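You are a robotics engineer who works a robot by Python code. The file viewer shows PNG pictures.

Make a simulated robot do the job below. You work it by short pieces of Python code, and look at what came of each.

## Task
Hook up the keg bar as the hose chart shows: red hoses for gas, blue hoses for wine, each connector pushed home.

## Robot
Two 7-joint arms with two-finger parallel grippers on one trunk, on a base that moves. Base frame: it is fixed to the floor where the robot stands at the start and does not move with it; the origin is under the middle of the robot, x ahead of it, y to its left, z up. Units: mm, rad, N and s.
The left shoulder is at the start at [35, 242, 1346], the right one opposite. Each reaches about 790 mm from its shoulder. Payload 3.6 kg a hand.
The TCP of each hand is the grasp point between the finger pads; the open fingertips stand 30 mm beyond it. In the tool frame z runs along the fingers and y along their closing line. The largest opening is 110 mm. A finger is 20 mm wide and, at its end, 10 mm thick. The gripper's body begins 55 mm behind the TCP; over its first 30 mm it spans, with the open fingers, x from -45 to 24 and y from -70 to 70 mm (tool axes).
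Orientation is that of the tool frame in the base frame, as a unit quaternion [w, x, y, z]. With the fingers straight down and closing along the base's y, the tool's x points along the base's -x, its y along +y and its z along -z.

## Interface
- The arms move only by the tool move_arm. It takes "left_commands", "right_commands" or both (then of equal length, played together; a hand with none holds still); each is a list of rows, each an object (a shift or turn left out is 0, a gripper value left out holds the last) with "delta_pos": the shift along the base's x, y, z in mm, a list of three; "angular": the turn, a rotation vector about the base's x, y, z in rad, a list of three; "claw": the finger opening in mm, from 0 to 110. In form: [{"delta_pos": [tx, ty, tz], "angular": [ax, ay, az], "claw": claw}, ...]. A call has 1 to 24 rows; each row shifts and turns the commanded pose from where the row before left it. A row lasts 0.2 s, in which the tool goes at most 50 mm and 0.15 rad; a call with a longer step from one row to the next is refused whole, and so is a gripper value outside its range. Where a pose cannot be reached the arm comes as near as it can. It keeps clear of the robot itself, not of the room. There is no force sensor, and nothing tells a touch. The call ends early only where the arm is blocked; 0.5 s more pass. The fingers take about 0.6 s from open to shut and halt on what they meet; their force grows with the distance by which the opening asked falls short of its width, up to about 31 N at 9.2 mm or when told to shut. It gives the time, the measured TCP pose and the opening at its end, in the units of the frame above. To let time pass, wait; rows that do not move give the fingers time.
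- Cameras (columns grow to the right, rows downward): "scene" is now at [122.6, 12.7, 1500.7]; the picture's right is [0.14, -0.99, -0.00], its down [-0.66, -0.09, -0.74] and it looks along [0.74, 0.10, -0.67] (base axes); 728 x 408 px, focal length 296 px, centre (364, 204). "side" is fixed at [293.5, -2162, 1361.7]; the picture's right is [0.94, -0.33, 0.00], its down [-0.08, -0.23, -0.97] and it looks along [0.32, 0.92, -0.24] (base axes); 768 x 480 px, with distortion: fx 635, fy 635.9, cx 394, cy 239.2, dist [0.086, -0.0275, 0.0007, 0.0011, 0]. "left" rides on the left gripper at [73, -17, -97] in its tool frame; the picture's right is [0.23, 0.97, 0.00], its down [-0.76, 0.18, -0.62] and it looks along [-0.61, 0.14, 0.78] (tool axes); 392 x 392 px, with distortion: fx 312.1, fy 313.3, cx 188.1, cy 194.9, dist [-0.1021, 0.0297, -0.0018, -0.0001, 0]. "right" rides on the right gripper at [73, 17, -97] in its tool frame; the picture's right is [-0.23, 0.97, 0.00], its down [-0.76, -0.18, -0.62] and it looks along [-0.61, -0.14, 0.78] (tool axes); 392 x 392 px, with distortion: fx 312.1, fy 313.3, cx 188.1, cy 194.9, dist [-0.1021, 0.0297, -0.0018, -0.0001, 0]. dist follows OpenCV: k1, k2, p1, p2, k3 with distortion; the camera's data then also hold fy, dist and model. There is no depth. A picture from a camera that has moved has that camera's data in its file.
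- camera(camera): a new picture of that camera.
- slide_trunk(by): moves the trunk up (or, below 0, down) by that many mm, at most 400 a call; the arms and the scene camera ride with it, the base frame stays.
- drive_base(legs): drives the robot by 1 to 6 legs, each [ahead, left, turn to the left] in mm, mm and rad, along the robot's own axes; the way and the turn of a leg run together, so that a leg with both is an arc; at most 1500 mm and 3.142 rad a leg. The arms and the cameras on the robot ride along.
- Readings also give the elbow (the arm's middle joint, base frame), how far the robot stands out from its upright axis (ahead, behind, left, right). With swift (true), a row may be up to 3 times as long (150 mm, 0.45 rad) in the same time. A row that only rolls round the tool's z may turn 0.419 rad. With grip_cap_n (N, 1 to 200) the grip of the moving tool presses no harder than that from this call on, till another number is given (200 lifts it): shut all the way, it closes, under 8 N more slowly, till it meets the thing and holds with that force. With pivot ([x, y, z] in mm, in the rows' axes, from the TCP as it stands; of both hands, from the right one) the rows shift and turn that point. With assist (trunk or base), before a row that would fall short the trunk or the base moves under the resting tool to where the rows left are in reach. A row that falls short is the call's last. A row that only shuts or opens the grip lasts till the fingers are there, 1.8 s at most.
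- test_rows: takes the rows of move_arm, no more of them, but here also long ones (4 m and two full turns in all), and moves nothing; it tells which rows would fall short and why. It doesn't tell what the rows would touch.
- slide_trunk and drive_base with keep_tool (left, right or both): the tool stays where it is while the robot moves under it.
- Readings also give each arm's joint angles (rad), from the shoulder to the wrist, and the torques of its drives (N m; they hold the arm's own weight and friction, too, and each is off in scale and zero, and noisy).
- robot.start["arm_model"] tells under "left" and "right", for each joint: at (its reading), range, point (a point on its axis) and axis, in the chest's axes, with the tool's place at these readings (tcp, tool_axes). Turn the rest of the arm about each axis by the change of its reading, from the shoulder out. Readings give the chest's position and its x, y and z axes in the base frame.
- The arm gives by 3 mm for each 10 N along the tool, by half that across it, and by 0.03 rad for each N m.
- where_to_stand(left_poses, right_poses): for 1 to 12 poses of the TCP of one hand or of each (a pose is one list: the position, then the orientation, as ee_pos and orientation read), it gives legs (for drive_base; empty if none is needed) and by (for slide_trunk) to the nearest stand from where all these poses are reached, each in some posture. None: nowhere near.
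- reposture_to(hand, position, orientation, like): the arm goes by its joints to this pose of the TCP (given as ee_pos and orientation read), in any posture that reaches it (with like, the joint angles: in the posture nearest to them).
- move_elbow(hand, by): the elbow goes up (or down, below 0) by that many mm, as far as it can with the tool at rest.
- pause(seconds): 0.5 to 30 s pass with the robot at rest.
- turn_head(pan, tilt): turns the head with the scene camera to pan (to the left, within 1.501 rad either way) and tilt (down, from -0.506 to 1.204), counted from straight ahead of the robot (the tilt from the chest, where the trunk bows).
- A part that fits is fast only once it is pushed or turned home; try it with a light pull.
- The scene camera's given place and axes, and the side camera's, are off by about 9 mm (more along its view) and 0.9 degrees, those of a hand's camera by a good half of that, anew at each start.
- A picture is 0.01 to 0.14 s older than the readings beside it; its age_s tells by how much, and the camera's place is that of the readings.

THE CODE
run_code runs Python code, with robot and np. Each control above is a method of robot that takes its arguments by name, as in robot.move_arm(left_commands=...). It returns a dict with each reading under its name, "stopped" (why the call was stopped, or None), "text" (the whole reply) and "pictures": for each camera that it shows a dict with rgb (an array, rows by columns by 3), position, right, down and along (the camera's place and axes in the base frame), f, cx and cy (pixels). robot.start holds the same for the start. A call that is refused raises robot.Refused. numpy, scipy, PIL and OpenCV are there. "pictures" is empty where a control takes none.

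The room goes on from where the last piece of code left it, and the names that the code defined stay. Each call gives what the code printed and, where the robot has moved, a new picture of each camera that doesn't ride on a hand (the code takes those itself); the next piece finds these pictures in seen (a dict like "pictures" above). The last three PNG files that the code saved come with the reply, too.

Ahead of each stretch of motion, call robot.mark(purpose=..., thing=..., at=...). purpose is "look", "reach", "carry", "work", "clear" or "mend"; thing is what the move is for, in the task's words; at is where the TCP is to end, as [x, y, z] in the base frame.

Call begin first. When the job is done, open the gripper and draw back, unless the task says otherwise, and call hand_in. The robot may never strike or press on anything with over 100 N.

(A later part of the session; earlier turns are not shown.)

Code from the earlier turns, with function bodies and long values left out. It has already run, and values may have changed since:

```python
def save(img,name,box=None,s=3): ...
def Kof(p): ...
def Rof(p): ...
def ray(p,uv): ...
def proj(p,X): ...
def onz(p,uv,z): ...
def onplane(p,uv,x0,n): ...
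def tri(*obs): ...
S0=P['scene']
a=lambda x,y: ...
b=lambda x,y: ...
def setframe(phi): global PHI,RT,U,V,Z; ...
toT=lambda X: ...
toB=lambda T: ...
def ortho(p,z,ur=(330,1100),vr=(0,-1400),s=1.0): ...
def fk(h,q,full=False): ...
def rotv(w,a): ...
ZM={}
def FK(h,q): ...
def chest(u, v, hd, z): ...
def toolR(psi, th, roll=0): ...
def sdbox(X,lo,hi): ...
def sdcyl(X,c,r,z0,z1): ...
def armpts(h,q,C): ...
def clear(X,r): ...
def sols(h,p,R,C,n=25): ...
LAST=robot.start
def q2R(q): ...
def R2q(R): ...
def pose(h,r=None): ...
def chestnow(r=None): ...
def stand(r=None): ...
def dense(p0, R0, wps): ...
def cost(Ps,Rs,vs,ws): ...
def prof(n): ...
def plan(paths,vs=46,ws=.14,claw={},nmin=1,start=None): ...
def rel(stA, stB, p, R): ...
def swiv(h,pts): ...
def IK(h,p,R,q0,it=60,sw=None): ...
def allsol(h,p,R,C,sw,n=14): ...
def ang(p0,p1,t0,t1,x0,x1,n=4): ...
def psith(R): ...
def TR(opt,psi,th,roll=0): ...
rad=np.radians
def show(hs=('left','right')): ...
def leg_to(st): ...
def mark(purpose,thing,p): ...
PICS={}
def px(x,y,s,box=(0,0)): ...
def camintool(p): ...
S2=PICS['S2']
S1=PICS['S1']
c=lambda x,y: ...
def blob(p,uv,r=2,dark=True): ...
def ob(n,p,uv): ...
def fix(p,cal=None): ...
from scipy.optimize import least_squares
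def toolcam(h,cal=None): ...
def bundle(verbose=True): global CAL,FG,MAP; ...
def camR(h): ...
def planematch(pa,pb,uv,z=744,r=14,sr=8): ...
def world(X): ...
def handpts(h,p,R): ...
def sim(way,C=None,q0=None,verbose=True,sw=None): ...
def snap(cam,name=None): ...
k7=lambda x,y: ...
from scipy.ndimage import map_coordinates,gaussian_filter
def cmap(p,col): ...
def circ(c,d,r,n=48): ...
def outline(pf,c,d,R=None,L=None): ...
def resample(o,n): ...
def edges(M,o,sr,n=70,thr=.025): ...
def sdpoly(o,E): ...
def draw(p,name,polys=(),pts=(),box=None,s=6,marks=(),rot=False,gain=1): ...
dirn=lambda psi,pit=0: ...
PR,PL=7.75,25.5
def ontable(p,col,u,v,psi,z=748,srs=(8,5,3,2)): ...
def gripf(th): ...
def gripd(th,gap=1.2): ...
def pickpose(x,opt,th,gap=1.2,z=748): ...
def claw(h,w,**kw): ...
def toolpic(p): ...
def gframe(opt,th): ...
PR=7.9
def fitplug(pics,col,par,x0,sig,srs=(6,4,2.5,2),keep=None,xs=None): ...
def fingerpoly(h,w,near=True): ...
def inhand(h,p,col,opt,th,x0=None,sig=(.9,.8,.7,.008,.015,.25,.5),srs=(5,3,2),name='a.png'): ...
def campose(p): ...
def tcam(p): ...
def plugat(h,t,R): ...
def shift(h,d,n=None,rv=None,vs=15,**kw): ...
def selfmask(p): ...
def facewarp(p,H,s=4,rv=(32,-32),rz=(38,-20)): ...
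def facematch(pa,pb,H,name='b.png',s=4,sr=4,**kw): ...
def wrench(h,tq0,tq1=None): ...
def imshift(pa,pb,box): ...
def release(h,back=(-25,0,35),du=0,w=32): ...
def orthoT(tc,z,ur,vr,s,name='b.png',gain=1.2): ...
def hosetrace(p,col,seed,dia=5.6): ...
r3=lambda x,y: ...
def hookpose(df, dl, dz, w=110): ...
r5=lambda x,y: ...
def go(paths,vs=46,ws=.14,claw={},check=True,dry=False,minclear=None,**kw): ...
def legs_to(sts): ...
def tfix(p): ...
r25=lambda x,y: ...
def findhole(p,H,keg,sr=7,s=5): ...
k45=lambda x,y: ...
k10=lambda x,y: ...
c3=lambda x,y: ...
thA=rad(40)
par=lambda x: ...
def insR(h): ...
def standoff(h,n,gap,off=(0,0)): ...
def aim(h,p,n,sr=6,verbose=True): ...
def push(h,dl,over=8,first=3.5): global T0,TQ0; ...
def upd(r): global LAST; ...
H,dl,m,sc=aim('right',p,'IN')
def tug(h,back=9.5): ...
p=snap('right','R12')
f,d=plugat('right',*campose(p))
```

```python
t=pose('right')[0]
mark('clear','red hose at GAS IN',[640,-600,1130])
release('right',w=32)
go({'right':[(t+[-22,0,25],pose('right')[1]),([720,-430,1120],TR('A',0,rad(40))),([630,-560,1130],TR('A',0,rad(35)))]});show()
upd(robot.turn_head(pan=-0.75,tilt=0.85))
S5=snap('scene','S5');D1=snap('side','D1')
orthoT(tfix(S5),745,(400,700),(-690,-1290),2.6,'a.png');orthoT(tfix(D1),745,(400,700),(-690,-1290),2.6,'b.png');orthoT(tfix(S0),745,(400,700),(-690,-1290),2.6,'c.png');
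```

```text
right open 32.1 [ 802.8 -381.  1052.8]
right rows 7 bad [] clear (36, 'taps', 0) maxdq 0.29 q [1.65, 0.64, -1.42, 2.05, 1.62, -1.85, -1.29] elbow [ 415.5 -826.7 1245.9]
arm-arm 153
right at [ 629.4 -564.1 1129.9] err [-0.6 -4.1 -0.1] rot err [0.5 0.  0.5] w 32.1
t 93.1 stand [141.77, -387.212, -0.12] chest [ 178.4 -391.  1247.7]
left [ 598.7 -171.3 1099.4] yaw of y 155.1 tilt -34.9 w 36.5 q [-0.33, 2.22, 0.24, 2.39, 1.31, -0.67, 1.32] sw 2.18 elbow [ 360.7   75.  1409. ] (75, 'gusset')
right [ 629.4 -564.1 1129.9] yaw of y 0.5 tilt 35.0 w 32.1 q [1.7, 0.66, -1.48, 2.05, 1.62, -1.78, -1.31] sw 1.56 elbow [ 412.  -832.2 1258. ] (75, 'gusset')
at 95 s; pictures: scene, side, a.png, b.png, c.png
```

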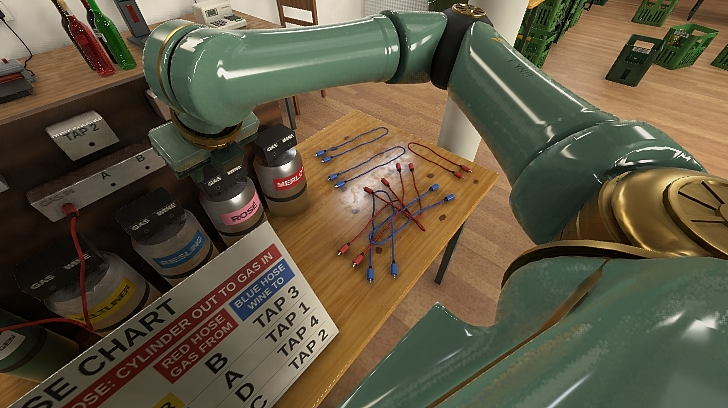

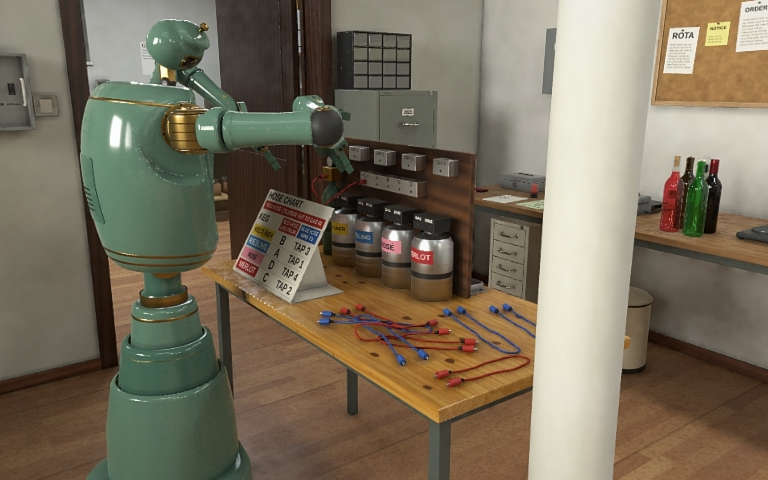

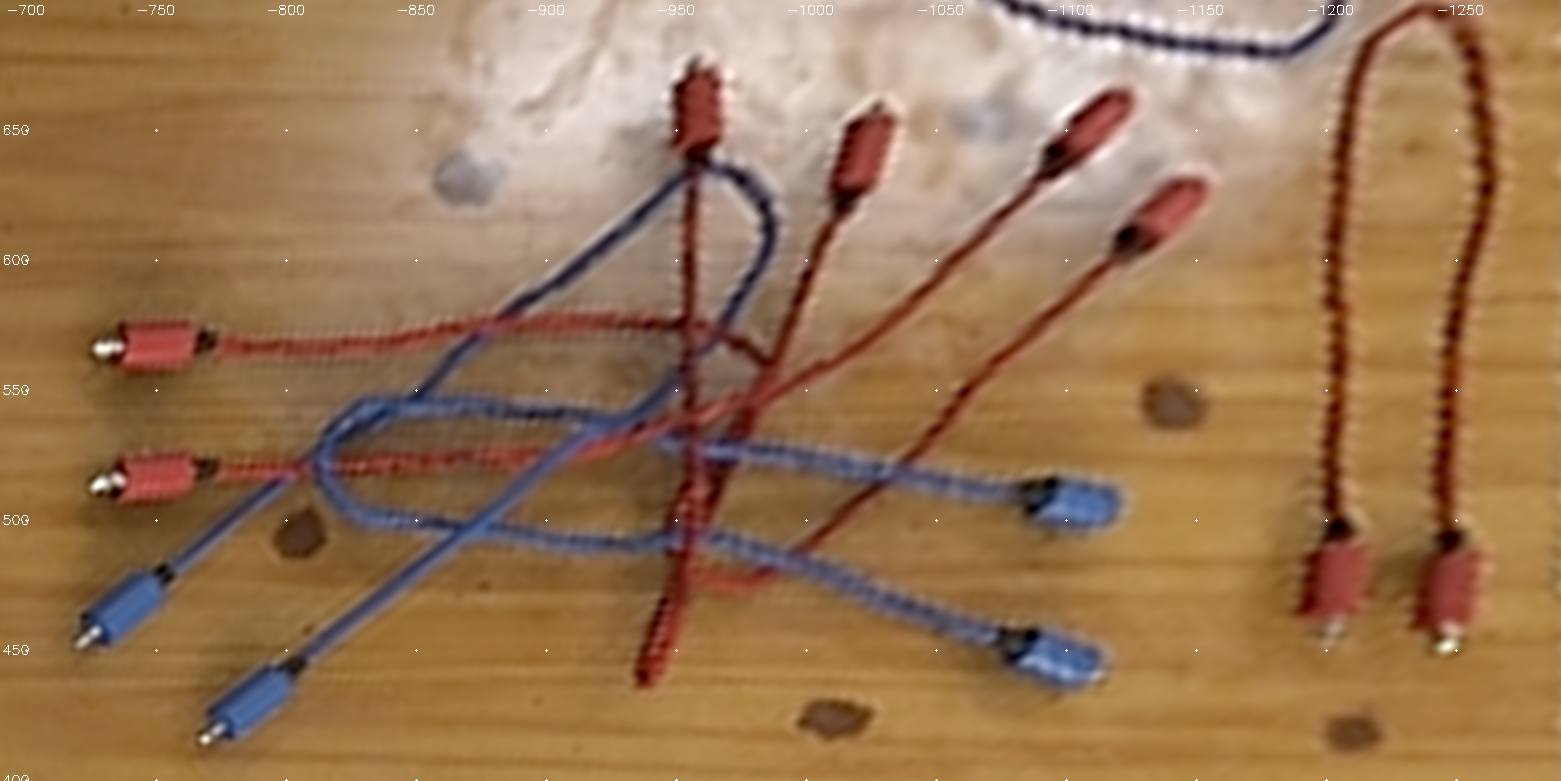

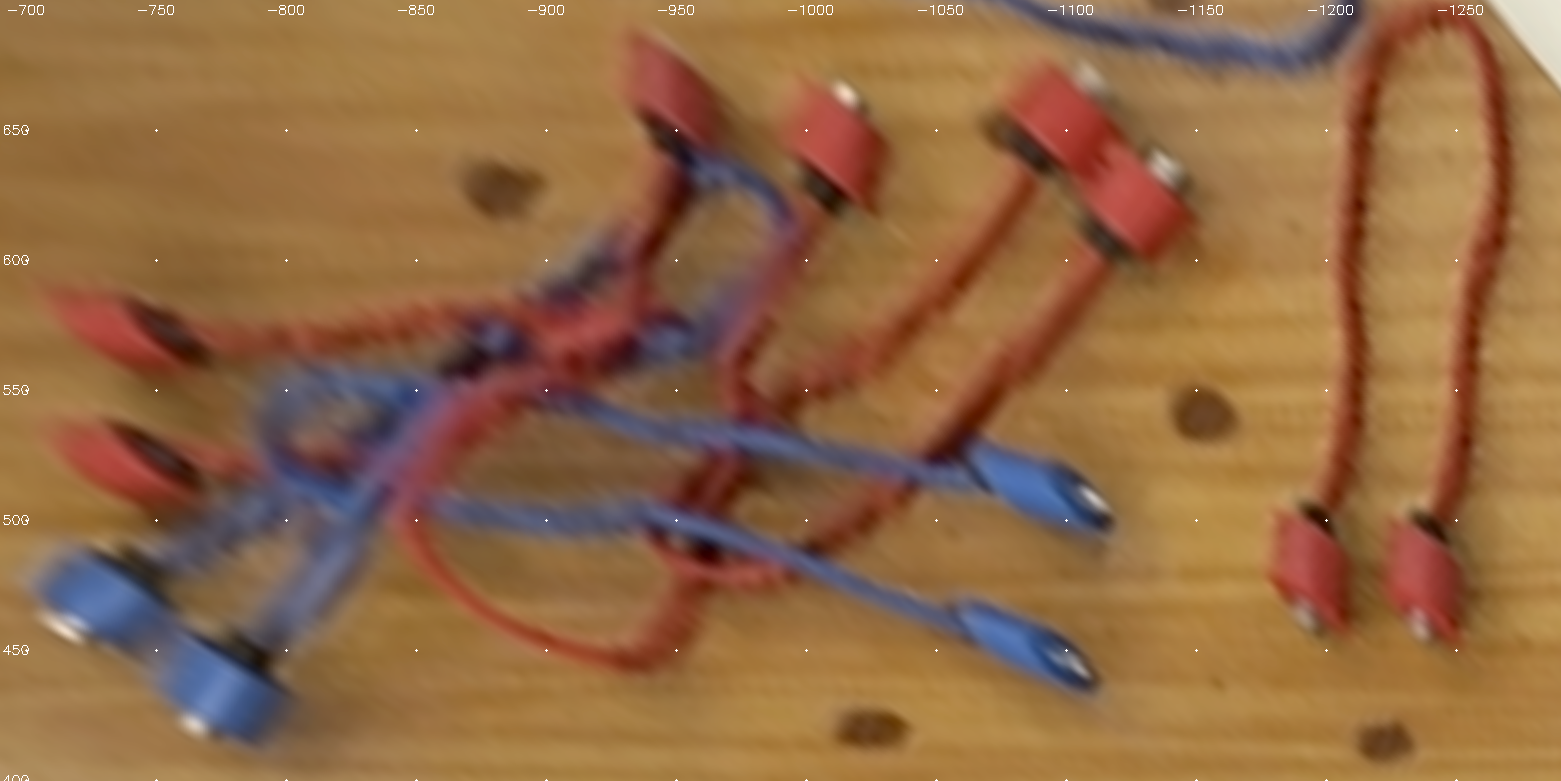

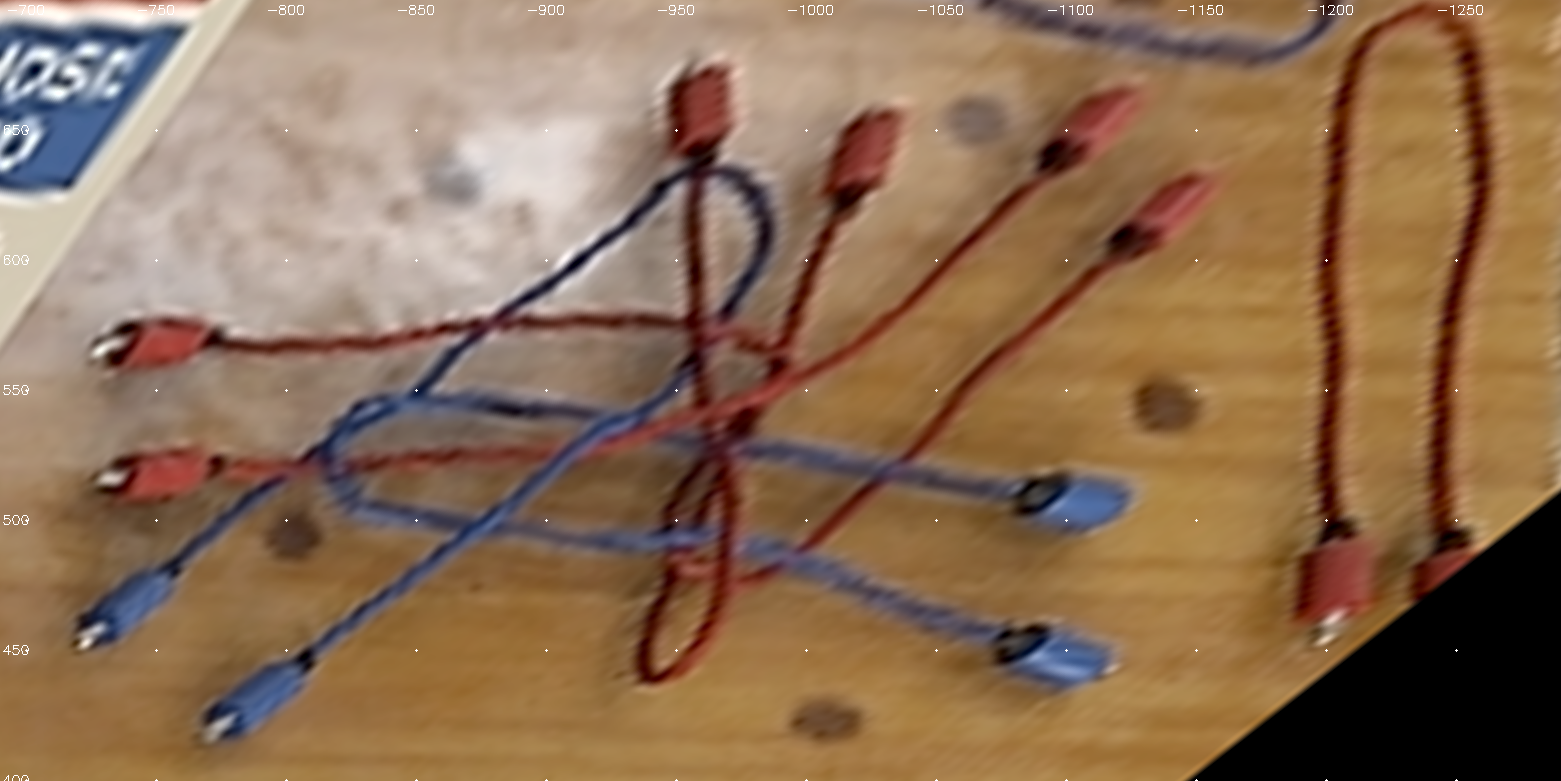

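```python
ST3=np.array([185,-900,0.])
mark('reach','lone red hose',[690,-1015,1130])
upd(robot.drive_base(legs=legs_to([ST3])));show()
upd(robot.turn_head(pan=0.0,tilt=0.9))
S6=snap('scene','S6');orthoT(tfix(S6),745,(400,700),(-690,-1290),2.6,'a.png')
p=snap('right','R13');draw(p,'b.png',s=2.5);
```

```text
t 97.9 stand [186.117, -897.898, 0.007] chest [ 223.9 -897.  1247.5]
left [ 612.3 -624.9 1099.3] yaw of y 162.4 tilt -34.9 w 36.5 q [-0.33, 2.22, 0.24, 2.39, 1.31, -0.67, 1.32] sw 2.18 elbow [ 347.2 -411.  1409.9] (63, 'gusset')
right [  693.8 -1009.3  1129.8] yaw of y 7.7 tilt 34.8 w 32.1 q [1.7, 0.65, -1.48, 2.05, 1.62, -1.78, -1.31] sw 1.56 elbow [  510.8 -1303.6  1256.4] (33, 'pillar')
at 99 s; pictures: scene, side, a.png, b.png
```

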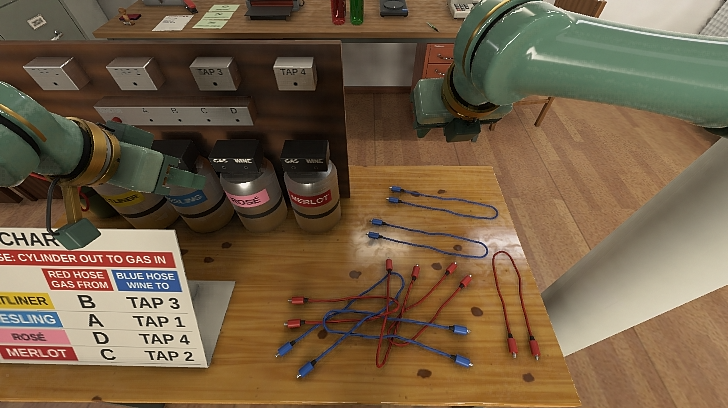

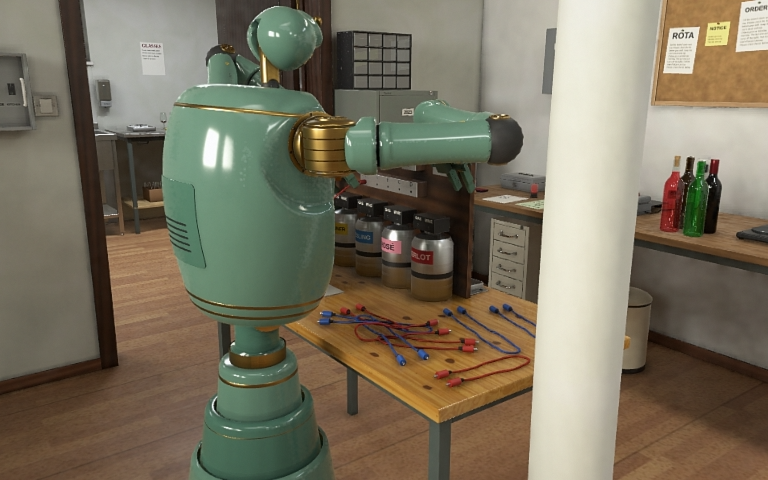

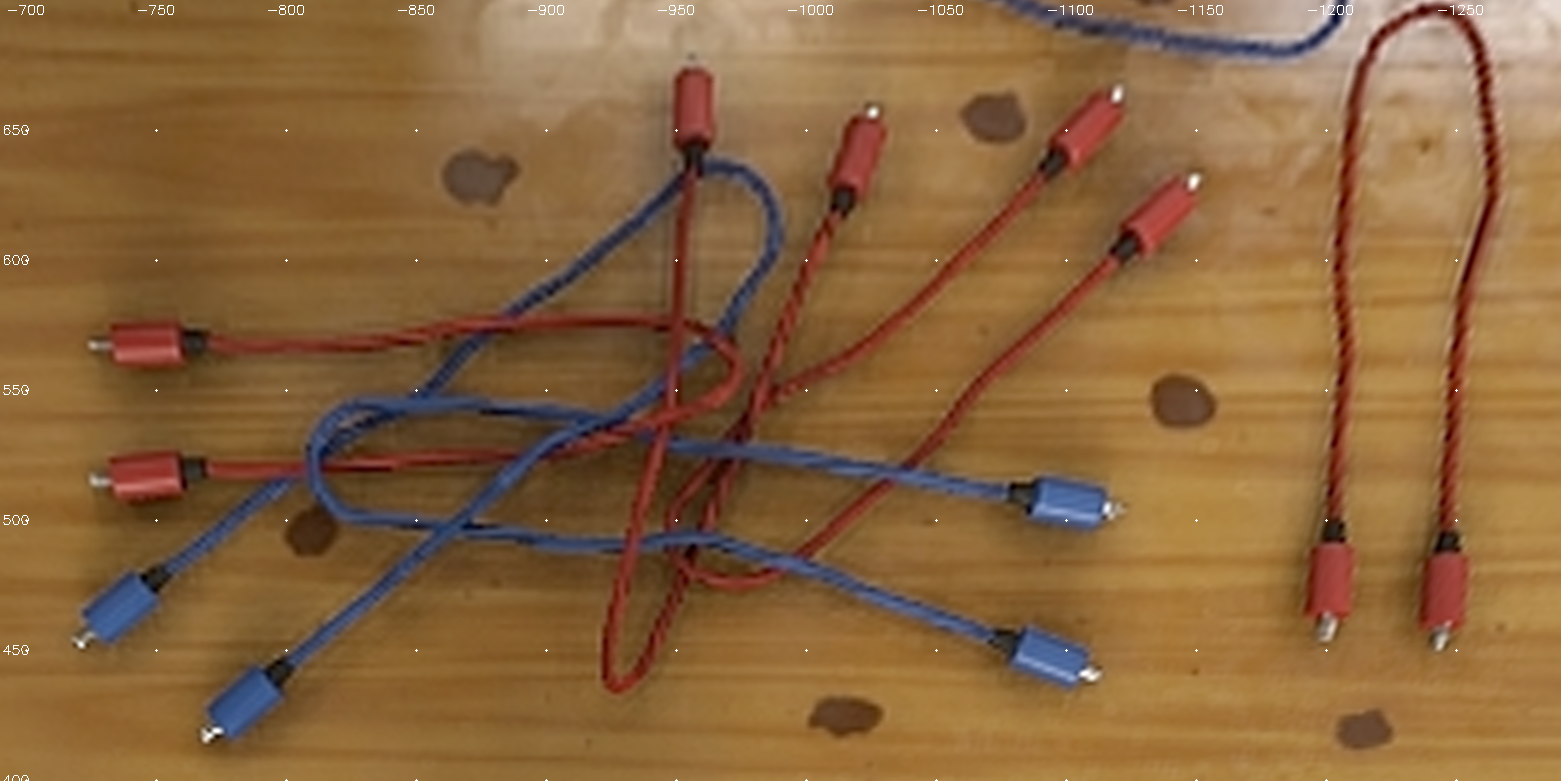

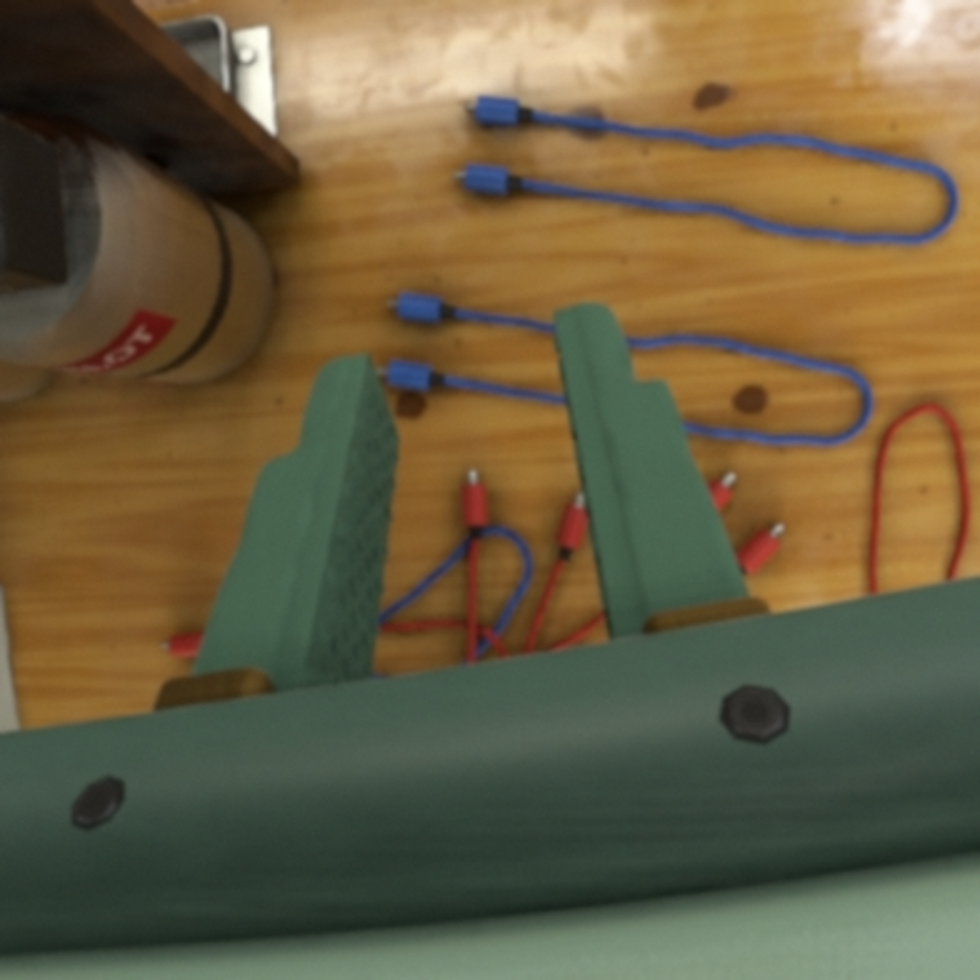

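```python
def edge_x(p,y,x0,x1):
    g=gaussian_filter(np.asarray(p['rgb'],float),(1.5,.7,0));d=np.linalg.norm(np.diff(g[y,x0:x1],axis=0),axis=1);return (x0+d.argmax()+.5,y)
sil=[(D1,edge_x(D1,460,520,545)),(D1,edge_x(D1,460,600,625)),(D1,edge_x(D1,250,528,550)),(D1,edge_x(D1,260,620,640)),(S1,edge_x(S1,130,470,490)),(S1,edge_x(S1,140,500,520)),(S2,edge_x(S2,120,478,498)),(S2,edge_x(S2,130,515,535)),(S6,edge_x(S6,240,600,640)),(S6,edge_x(S6,330,600,650))]
rays=[ray(tfix(p),uv) for p,uv in sil]
s=least_squares(lambda x:[abs((x[0]-o[0])*v[1]-(x[1]-o[1])*v[0])/np.hypot(v[0],v[1])-x[2] for o,v in rays],[555,-1475,80],loss='soft_l1');print(s.x,s.fun);PIL_=s.x
_w=world
def world(X):
    o=_w(X);o['pillar']=sdcyl(X,PIL_[:2],PIL_[2]+3,0,3000);return o
show(['right'])
def ontable(p,col,u,v,psi,z=748,srs=(8,5,3,2),sig=(8,8,.3)):
    tc=tfix(p);M=cmap(p,col);x0=np.array([u,v,psi,PR,PL]);x=x0.copy();sg=np.array([*sig,.5,.7])
    O=lambda x:outline(tc,np.array([x[0],x[1],z]),dirn(x[2]),x[3],x[4])
    for sr in srs:
        E=edges(M,O(x),sr)
        if p['cam'] in('left','right') and len(E):
            m=selfmask(p);E=E[m[np.clip(E[:,1].round().astype(int),0,391),np.clip(E[:,0].round().astype(int),0,391)]>0]
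        if len(E)<8: return x[:3],O(x),E,9.
        w=1
        for it in range(3):
            x=least_squares(lambda y:np.r_[w*sdpoly(O(y),E),(y-x0)/sg],x,x_scale=sg,max_nfev=15).x;w=1/np.sqrt(1+(sdpoly(O(x),E)/.6)**2)
    return x[:3],O(x),E,float(np.median(np.abs(sdpoly(O(x),E))))
PLUG={}
for n,col,u,v,ps in [('Rr1','red',477,-1201,180),('Rr2','red',473,-1245,180),('P1a','red',568,-746,90),('P1b','red',517,-746,90),('P2a','red',659,-957,0),('P2b','red',641,-1020,-18),('P3a','red',650,-1108,-45),('P3b','red',618,-1136,-46),
  ('P4a','blue',466,-736,130),('P4b','blue',430,-783,133),('P5a','blue',507,-1101,-100),('P5b','blue',447,-1094,-112)]:
    x,o,E,e=ontable(S6,col,u,v,rad(ps),srs=(2,1.5),sig=(3,3,.1));PLUG[n]=x;print(n,x[:2],round(np.degrees(x[2])),round(e,2))
```

```text
[  595.4 -1451.3    79.6] [-0.7  0.3  0.7 -0.7  0.1 -0.2  1.6 -0.  -1.4  0.4]
t 99.4 stand [186.113, -897.582, 0.007] chest [ 223.5 -896.9 1247.1]
right [  694.1 -1011.1  1129.6] yaw of y 7.6 tilt 34.7 w 32.1 q [1.7, 0.65, -1.48, 2.05, 1.62, -1.78, -1.31] sw 1.56 elbow [  510.8 -1303.6  1256.4] (33, 'pillar')
Rr1 [  476.3 -1200. ] 176 0.08
Rr2 [  473.2 -1243.5] 176 0.09
P1a [ 565.8 -748.1] 90 0.22
P1b [ 515.3 -747.8] 94 0.25
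P2a [ 656.4 -956.3] 0 0.17
P2b [  637.9 -1019.1] -19 0.12
P3a [  648.1 -1106.4] -41 0.26
P3b [  615.4 -1134.2] -46 0.2
P4a [ 465.8 -737.2] 129 0.13
P4b [ 429.6 -784.9] 133 0.15
P5a [  505.5 -1099.2] -101 0.18
P5b [  446.7 -1092. ] -111 0.15
at 99 s; pictures: none, as the robot has not moved
```

```python
th=rad(30);x=PLUG['Rr1'];pg,Rg=pickpose(x,'B',th);hv=pg-dirn(x[2])*22+[0,0,45]
WR=[([620,-1100,1000],TR('B',rad(180),rad(0))),(hv,Rg)]
WL=[([570,-730,1060],TR('B',rad(-55),rad(15))),([548,-815,905],TR('B',rad(-90),rad(-4)))]
cmd,way=plan({'right':WR,'left':WL})
for sw in(1.,1.4,1.8,2.2): sim(way,sw={'right':sw,'left':sw})
print(robot.test_rows(**cmd)['text'])
```

```text
right rows 12 bad [] clear (57, 'pillar', 4) maxdq 0.61 q [0.42, 0.72, -0.62, 1.63, 2.08, -2.53, -1.5] elbow [  346.9 -1331.   1020.4]
left rows 12 bad [] clear (62, 'gusset', 0) maxdq 1.3 q [0.87, 0.39, -1.19, 1.96, 1.8, -2.44, 0.68] elbow [ 455.9 -559.7 1038.1]
arm-arm 271
right rows 12 bad [] clear (25, 'pillar', 3) maxdq 0.19 q [0.74, 0.9, -1.14, 1.63, 2.04, -2.04, -1.72] elbow [  383.9 -1365.6  1080.7]
left rows 12 bad [] clear (62, 'gusset', 0) maxdq 1.55 q [1.21, 0.45, -1.57, 1.96, 1.75, -1.97, 0.58] elbow [ 503.4 -543.  1115.4]
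arm-arm 271
right rows 12 bad [] clear (19, 'pillar', 6) maxdq 0.29 q [1.2, 0.93, -1.79, 1.63, 2.11, -1.63, -1.89] elbow [  429.5 -1370.5  1144.6]
left rows 12 bad [9, 10, 11, 12] clear (62, 'gusset', 0) maxdq 0.48 q [-1.13, 2.55, 0.81, 2.23, 1.7, -1.03, 0.27] elbow [ 501.2 -495.3 1316.5]
arm-arm 271
right rows 12 bad [] clear (20, 'pillar', 10) maxdq 0.72 q [1.57, 0.79, -2.37, 1.63, 2.26, -1.25, -2.09] elbow [  476.6 -1344.7  1202.3]
left rows 12 bad [9, 10, 11, 12] clear (62, 'gusset', 0) maxdq 0.16 q [-1.13, 2.55, 0.81, 2.23, 1.7, -1.03, 0.27] elbow [ 501.2 -495.3 1316.5]
arm-arm 271
left hand would fall short: row 9, 10, 11, 12 (row 9: joint 1, 2 at its end (1 is at the shoulder); short by 11.0 mm and 0.035 rad; another posture of the arm reaches the last pose; with assist the robot looks for a place from which the rows are in reach)
at 99 s; pictures: scene, side
```

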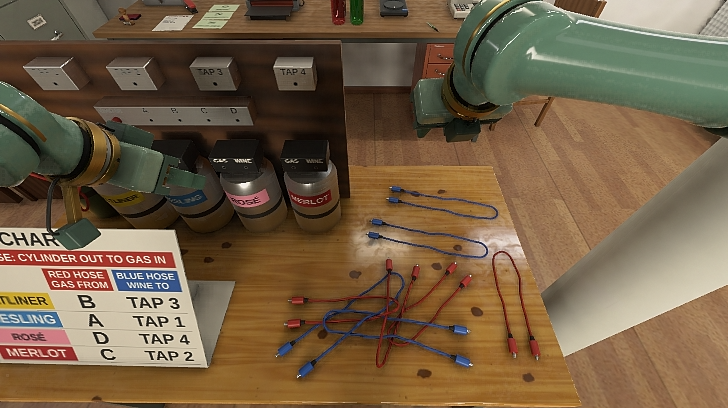

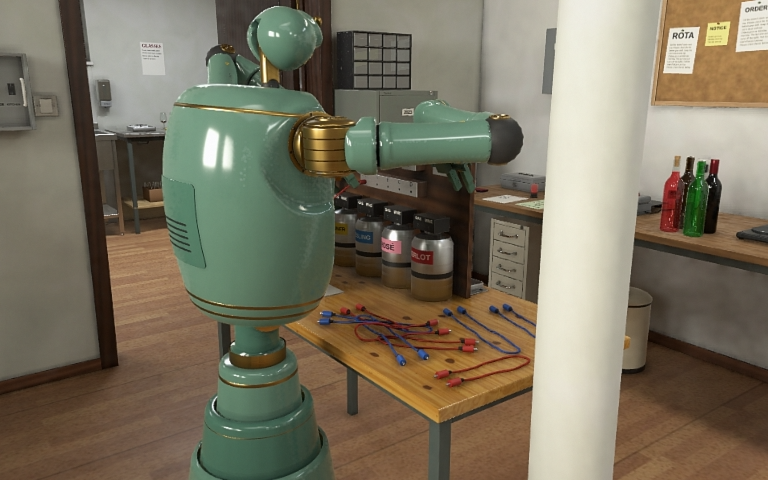

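```python
mark('reach','lone red hose',hv)
upd(robot.move_elbow(hand='left',by=-230));show()
WR=[([640,-1040,930],TR('B',rad(180),rad(-5)))]
cmd,way=plan({'right':WR,'left':WL})
for sw in(1.,1.4,1.8): sim(way,sw={'right':sw})
print(robot.test_rows(**cmd)['text'])
```

```text
NOTE: left hand out of reach, approached as far as the arm can: row 1
t 101.1 stand [186.113, -897.582, 0.007] chest [ 223.5 -896.8 1243.6]
left [ 612.6 -625.8 1099.8] yaw of y 162.5 tilt -34.9 w 36.5 q [-1.04, 1.82, 1.16, 2.4, 1.55, -1.26, 1.21] sw 1.64 elbow [ 336.6 -359.9 1272.6] (61, 'gusset')
right [  692.1 -1011.6  1130.6] yaw of y 7.7 tilt 34.9 w 32.1 q [1.72, 0.65, -1.47, 2.05, 1.64, -1.79, -1.31] sw 1.56 elbow [  512.8 -1302.8  1254.6] (33, 'pillar')
right rows 12 bad [] clear (71, 'pillar', 1) maxdq 0.61 q [0.9, 0.52, -0.98, 1.84, 1.7, -2.26, -1.3] elbow [  460.2 -1271.   1057.1]
left rows 12 bad [9, 10, 11, 12] clear (62, 'gusset', 0) maxdq 0.13 q [-1.13, 2.55, 0.82, 2.23, 1.71, -1.04, 0.28] elbow [ 501.5 -495.4 1312.4]
arm-arm 174
right rows 12 bad [] clear (35, 'pillar', 2) maxdq 0.19 q [1.24, 0.63, -1.42, 1.84, 1.71, -1.84, -1.36] elbow [  492.1 -1297.7  1134.3]
left rows 12 bad [9, 10, 11, 12] clear (62, 'gusset', 0) maxdq 0.13 q [-1.13, 2.55, 0.82, 2.23, 1.71, -1.04, 0.28] elbow [ 501.5 -495.4 1312.4]
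arm-arm 174
right rows 12 bad [] clear (35, 'pillar', 5) maxdq 0.29 q [1.62, 0.6, -1.9, 1.84, 1.75, -1.44, -1.42] elbow [  517.5 -1290.8  1218. ]
left rows 12 bad [9, 10, 11, 12] clear (62, 'gusset', 0) maxdq 0.13 q [-1.13, 2.55, 0.82, 2.23, 1.71, -1.04, 0.28] elbow [ 501.5 -495.4 1312.4]
arm-arm 174
left hand would fall short: row 9, 10, 11, 12 (row 9: joint 1, 2 at its end (1 is at the shoulder); short by 8.0 mm and 0.035 rad; another posture of the arm reaches the last pose; with assist the robot looks for a place from which the rows are in reach)
at 101 s; pictures: scene, side
```

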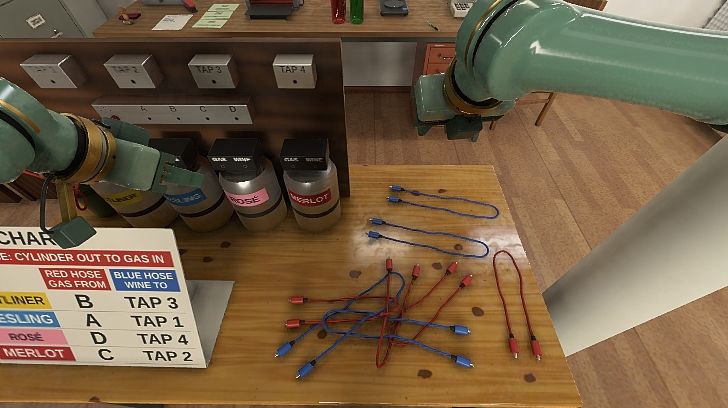

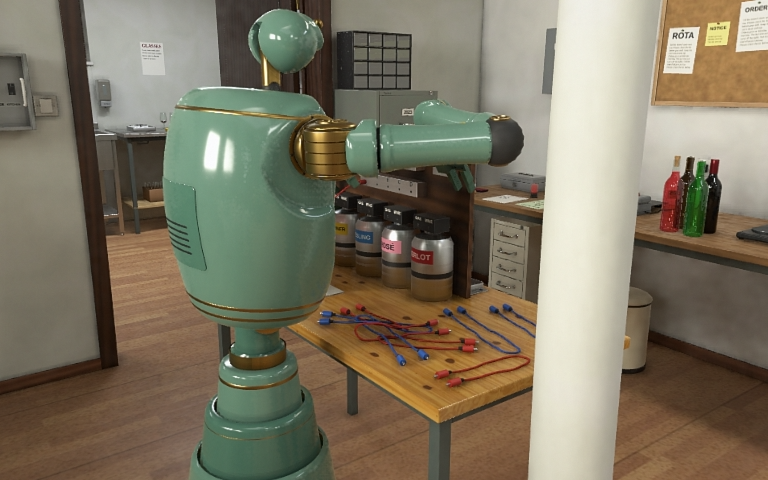

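```python
def jsim(h,q1,n=14):
    q0=np.array(LAST[h+'_joint angles']);C=chestnow();o='left' if h=='right' else 'right';Xo,ro,_=armpts(o,np.array(LAST[o+'_joint angles']),C)
    for k in np.linspace(0,1,n):
        q=q0+(q1-q0)*k;X,r,pts=armpts(h,q,C);print(C[1]@FK(h,q)[0]+C[0],clear(X,r),round((np.linalg.norm(X[:,None]-Xo[None],axis=-1)-r[:,None]-ro[None]).min()))
tl,Rl=np.array([548,-800,1000.]),TR('B',rad(-90),rad(-4))
s=[q for q in allsol('left',tl,Rl,chestnow(),1.45) if q[5]<0 and q[1]<1.5];print(np.round(s,2).tolist());jsim('left',s[0])
```

```text
[[1.42, 0.51, -1.48, 2.1, 2.1, -2.14, 0.73]]
[ 611.  -624.9 1101.2] (61, 'gusset') 271
[ 603.3 -574.3 1092.1] (66, 'gusset') 314
[ 590.1 -537.5 1078. ] (62, 'gusset') 349
[ 575.8 -517.7 1058.7] (56, 'gusset') 373
[ 564.3 -516.4 1036. ] (48, 'gusset') 373
[ 557.9 -532.7 1013.6] (37, 'gusset') 373
[ 556.5 -563.8  995.2] (27, 'gusset') 357
[ 558.  -605.6  983.5] (17, 'chart') 328
[ 559.6 -652.9  979.2] (9, 'chart') 293
[ 558.9 -700.1  980.9] (23, 'chart') 258
[ 555.2 -742.1  985.9] (76, 'chart') 218
[ 549.9 -774.5  991.3] (83, 'gusset') 184
[ 546.1 -794.3  995.8] (79, 'gusset') 139
[ 548. -800. 1000.] (83, 'gusset') 105
at 101 s; pictures: none, as the robot has not moved
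```

```python
for tl,Rl in [(np.array([590,-790,1160.]),TR('B',rad(-60),rad(20))),(np.array([600,-760,1130.]),TR('B',rad(-60),rad(40)))]:
    s=[q for q in allsol('left',tl,Rl,chestnow(),1.45) if q[5]<0 and q[1]<1.5];print(np.round(s,2).tolist());jsim('left',s[0],10)
```

```text
[[1.72, 0.74, -1.28, 2.14, 2.22, -1.81, 0.93]]
[ 611.  -624.9 1101.2] (61, 'gusset') 271
[ 606.2 -569.6 1108. ] (71, 'gusset') 318
[ 597.2 -538.1 1106.4] (72, 'gusset') 350
[ 592.7 -535.  1098.7] (69, 'gusset') 359
[ 596.3 -559.3 1092.5] (60, 'gusset') 344
[ 604.7 -604.9 1095.2] (51, 'gusset') 309
[ 610.6 -662.  1108.6] (65, 'gusset') 260
[ 608.5 -718.9 1127.9] (96, 'gusset') 211
[ 599.4 -764.5 1146.2] (123, 'gusset') 171
[ 590. -790. 1160.] (146, 'gusset') 140
[[1.57, 1.06, -1.32, 2.3, 1.83, -1.22, 0.55]]
[ 611.  -624.9 1101.2] (61, 'gusset') 271
[ 607.6 -587.6 1106.5] (70, 'gusset') 304
[ 602.2 -564.7 1107.2] (70, 'gusset') 327
[ 599.1 -559.7 1104.1] (69, 'gusset') 337
[ 600.3 -573.2 1100.6] (65, 'gusset') 331
[ 604.9 -602.9 1100.4] (56, 'gusset') 310
[ 609.5 -643.8 1105.5] (63, 'gusset') 280
[ 610.5 -688.8 1114.6] (79, 'gusset') 246
[ 606.5 -730.1 1124. ] (100, 'gusset') 216
[ 600. -760. 1130.] (119, 'gusset') 186
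at 101 s; pictures: none, as the robot has not moved
```

```python
tl,Rl=np.array([590,-790,1160.]),TR('B',rad(-60),rad(20))
upd(robot.reposture_to(hand='left',position=toB(tl).tolist(),orientation=R2q(RT@Rl),like=[1.72,0.74,-1.28,2.14,2.22,-1.81,0.93]));show()
WR=[([635,-1050,930],TR('B',rad(180),rad(-5)))];WL=[([548,-812,905],TR('B',rad(-90),rad(-4)))]
go({'right':WR,'left':WL},claw={'left':110,'right':34});show()
snap('right','R14');p=snap('left','L30');draw(p,'a.png',s=3,rot=True,gain=1.2)
orthoT(tfix(PICS['R14']),748,(400,700),(-750,-1150),3,'b.png');
cmd,way=plan({'right':[(hv+[30,10,20],TR('B',rad(177),rad(24))),(hv,Rg)]})
for sw in(1.,1.4): sim(way,sw={'right':sw})
```

```text
t 106.1 stand [186.113, -897.582, 0.007] chest [ 229.  -897.8 1226.7]
left [ 588.8 -788.7 1160.3] yaw of y 120.3 tilt -20.0 w 36.5 q [-0.6, 2.48, 0.99, 2.14, 2.37, -1.07, 0.46] sw 2.15 elbow [ 430.6 -485.8 1412.2] (167, 'gusset')
right [  692.5 -1010.   1129.5] yaw of y 7.7 tilt 34.8 w 32.1 q [1.8, 0.66, -1.49, 2.06, 1.7, -1.79, -1.3] sw 1.60 elbow [  511.2 -1303.1  1256.3] (30, 'pillar')
right rows 7 bad [] clear (25, 'pillar', 3) maxdq 0.06 q [1.47, 0.68, -1.65, 1.92, 1.76, -1.68, -1.36] elbow [  505.2 -1312.1  1167.6]
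left rows 7 bad [4, 5, 6, 7] clear (85, 'chart', 7) maxdq 0.23 q [-1.13, 2.55, 0.87, 2.24, 1.75, -1.11, 0.31] elbow [ 507.9 -497.1 1293. ]
arm-arm 137
left hand would fall short: row 4, 5, 6, 7 (row 4: joint 1, 2 at its end (1 is at the shoulder); short by 15.0 mm and 0.035 rad; another posture of the arm reaches the last pose; with assist the robot looks for a place from which the rows are in reach)
Traceback (most recent call last):
  File "code73", line 5, in <module>
    go({'right':WR,'left':WL},claw={'left':110,'right':34});show()
    ~~^^^^^^^^^^^^^^^^^^^^^^^^^^^^^^^^^^^^^^^^^^^^^^^^^^^^^
  File "code50", line 8, in go
    if 'every row is in reach' not in tx or 'short' in tx: print(tx);raise RuntimeError('not in reach')
                                                                     ^^^^^^^^^^^^^^^^^^^^^^^^^^^^^^^^^^
RuntimeError: not in reach
at 106 s; pictures: scene, side
```

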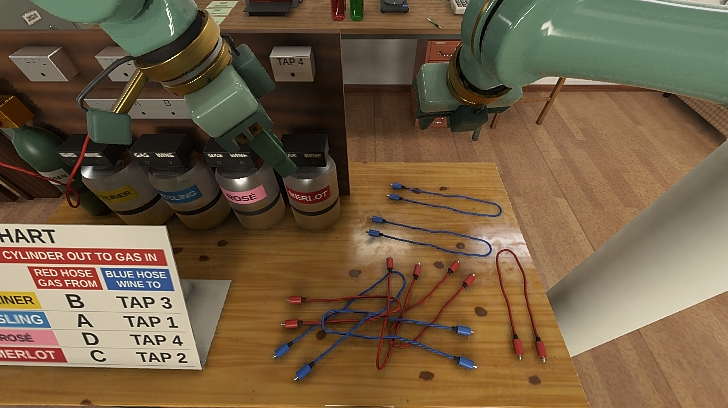

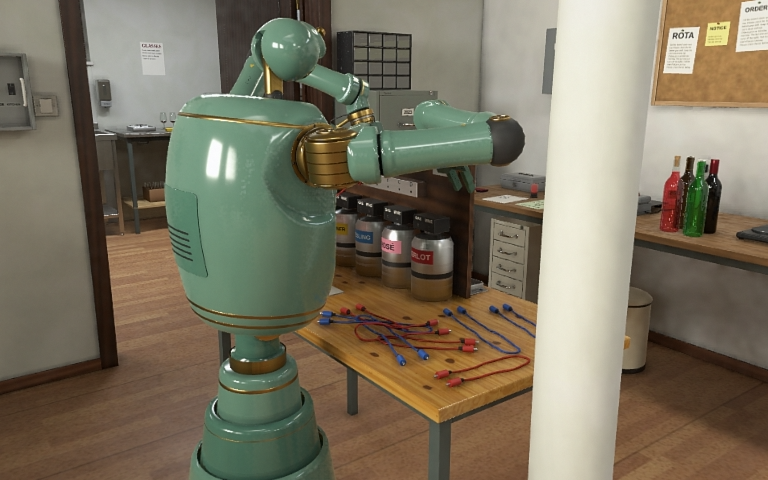

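```python
c,Rc=chestnow();sh=c+Rc@ZM['left'][2][1];print(sh)
fin=([548,-812,905],TR('B',rad(-90),rad(-4)))
res=[]
for du in (200,260):
  for dv in (120,200,280):
    for dz in (-30,40):
      for tt in (50,):
        Rv=TR('B',rad(-30),rad(tt));wp=sh+[du,dv,dz]+190*Rv[:,2]
        cmd,way=plan({'left':[(wp,Rv),([560,-700,1085],TR('B',rad(-50),rad(35))),fin]},vs=60,ws=.2)
        tx=robot.test_rows(**cmd)['text'];cl=min(clear(*handpts('left',p,R))[0] for p,R in way['left'])
        print(du,dv,dz,wp,cl,len(cmd['left_commands']),tx[:110])
```

```text
[ 246.5 -655.8 1224.6]
200 120 -30 [ 572.6 -608.6 1072.5] 60 12 left hand would fall short: row 4, 5, 6, 11, 12 (row 4: joint 4 at its end (1 is at the shoulder); short by 35
200 120 40 [ 572.6 -608.6 1142.5] 81 12 left hand would fall short: row 4, 5, 6, 11, 12 (row 4: joint 4 at its end (1 is at the shoulder); short by 11
200 200 -30 [ 572.6 -528.6 1072.5] 59 14 every row is in reach
200 200 40 [ 572.6 -528.6 1142.5] 72 14 every row is in reach
200 280 -30 [ 572.6 -448.6 1072.5] 58 16 every row is in reach
200 280 40 [ 572.6 -448.6 1142.5] 68 16 every row is in reach
260 120 -30 [ 632.6 -608.6 1072.5] 54 12 left hand would fall short: row 11, 12 (row 11: joint 1, 2 at its end (1 is at the shoulder); short by 45.0 mm
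260 120 40 [ 632.6 -608.6 1142.5] 68 12 left hand would fall short: row 11, 12 (row 11: joint 1, 2 at its end (1 is at the shoulder); short by 45.0 mm
260 200 -30 [ 632.6 -528.6 1072.5] 50 14 left hand would fall short: row 13, 14 (row 13: joint 1, 2 at its end (1 is at the shoulder); short by 44.0 mm
260 200 40 [ 632.6 -528.6 1142.5] 67 14 left hand would fall short: row 12, 13, 14 (row 12: joint 1, 2 at its end (1 is at the shoulder); short by 3.0
260 280 -30 [ 632.6 -448.6 1072.5] 49 16 left hand would fall short: row 15, 16 (row 15: joint 1, 2 at its end (1 is at the shoulder); short by 43.0 mm
260 280 40 [ 632.6 -448.6 1142.5] 65 16 left hand would fall short: row 15, 16 (row 15: joint 1, 2 at its end (1 is at the shoulder); short by 44.0 mm
at 106 s; pictures: scene, side
```

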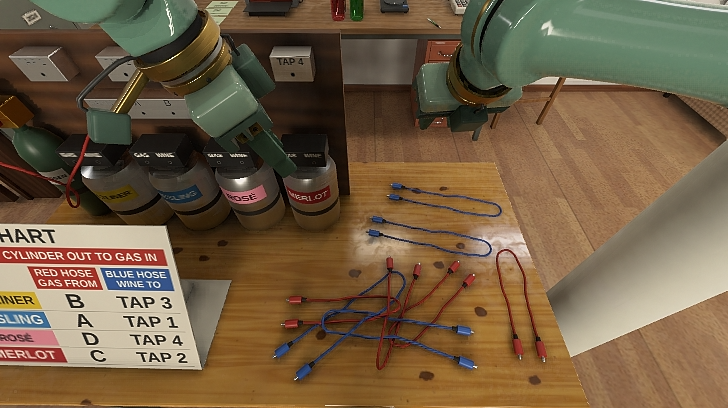

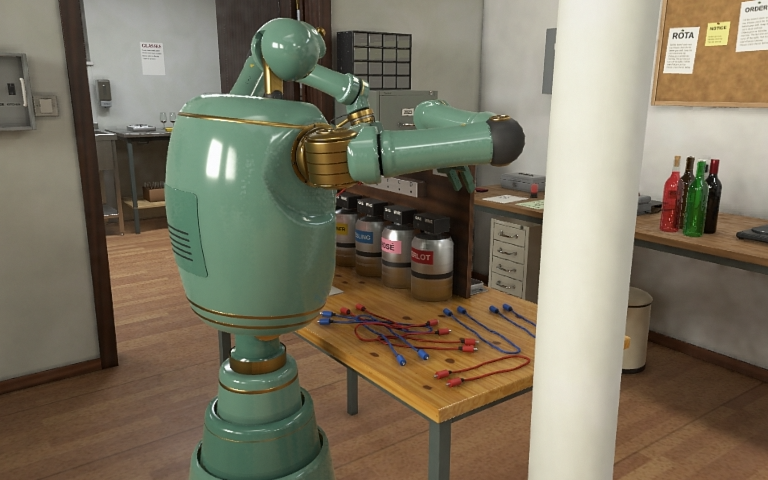

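```python
WL=[([572,-528,1105],TR('B',rad(-30),rad(50))),([560,-700,1085],TR('B',rad(-50),rad(35))),fin]
mark('mend','left arm posture',fin[0])
go({'right':WR,'left':WL},claw={'left':110,'right':34});show()
snap('right','R14');p=snap('left','L30');draw(p,'a.png',s=3,rot=True,gain=1.2)
orthoT(tfix(PICS['R14']),748,(400,700),(-750,-1150),3,'b.png');
cmd,way=plan({'right':[(hv+[30,10,20],TR('B',rad(177),rad(24))),(hv,Rg)]})
for sw in(1.,1.4): sim(way,sw={'right':sw})
```

```text
right rows 18 bad [] clear (25, 'pillar', 8) maxdq 0.02 q [1.47, 0.68, -1.65, 1.92, 1.76, -1.68, -1.36] elbow [  505.2 -1312.1  1167.6]
left rows 18 bad [10, 16, 17, 18] clear (63, 'gusset', 9) maxdq 0.6 q [-1.13, 2.55, 0.87, 2.24, 1.75, -1.11, 0.31] elbow [ 507.9 -497.1 1293. ]
arm-arm 143
right at [  635.9 -1048.7   931.1] err [0.9 1.3 1.1] rot err [ 0.1  0.3 -0. ] w 34.1
left at [ 548.  -815.   904.2] err [-0.  -3.  -0.8] rot err [ 0.2 -0.1 -0.3] w 110.2
t 110.8 stand [186.113, -897.582, 0.007] chest [ 229. -898. 1227.]
left [ 548.  -815.   904.2] yaw of y 89.7 tilt 4.2 w 110.2 q [1.02, 0.44, -1.3, 2.01, 1.87, -2.34, 0.72] sw 1.15 elbow [ 482.6 -549.4 1050. ] (50, 'chart')
right [  635.9 -1048.7   931.1] yaw of y -0.0 tilt 4.7 w 34.1 q [1.48, 0.68, -1.65, 1.91, 1.77, -1.68, -1.36] sw 1.60 elbow [  502.6 -1311.2  1168.6] (28, 'pillar')
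right rows 6 bad [] clear (76, 'pillar', 1) maxdq 0.7 q [0.43, 0.75, -0.6, 1.71, 2.19, -2.62, -1.38] elbow [  349.1 -1339.5  1005.1]
arm-arm 121
right rows 6 bad [] clear (34, 'pillar', 1) maxdq 0.25 q [0.76, 0.94, -1.13, 1.71, 2.09, -2.08, -1.65] elbow [  386.  -1375.1  1069.4]
arm-arm 121
at 111 s; pictures: scene, side, a.png, b.png
```

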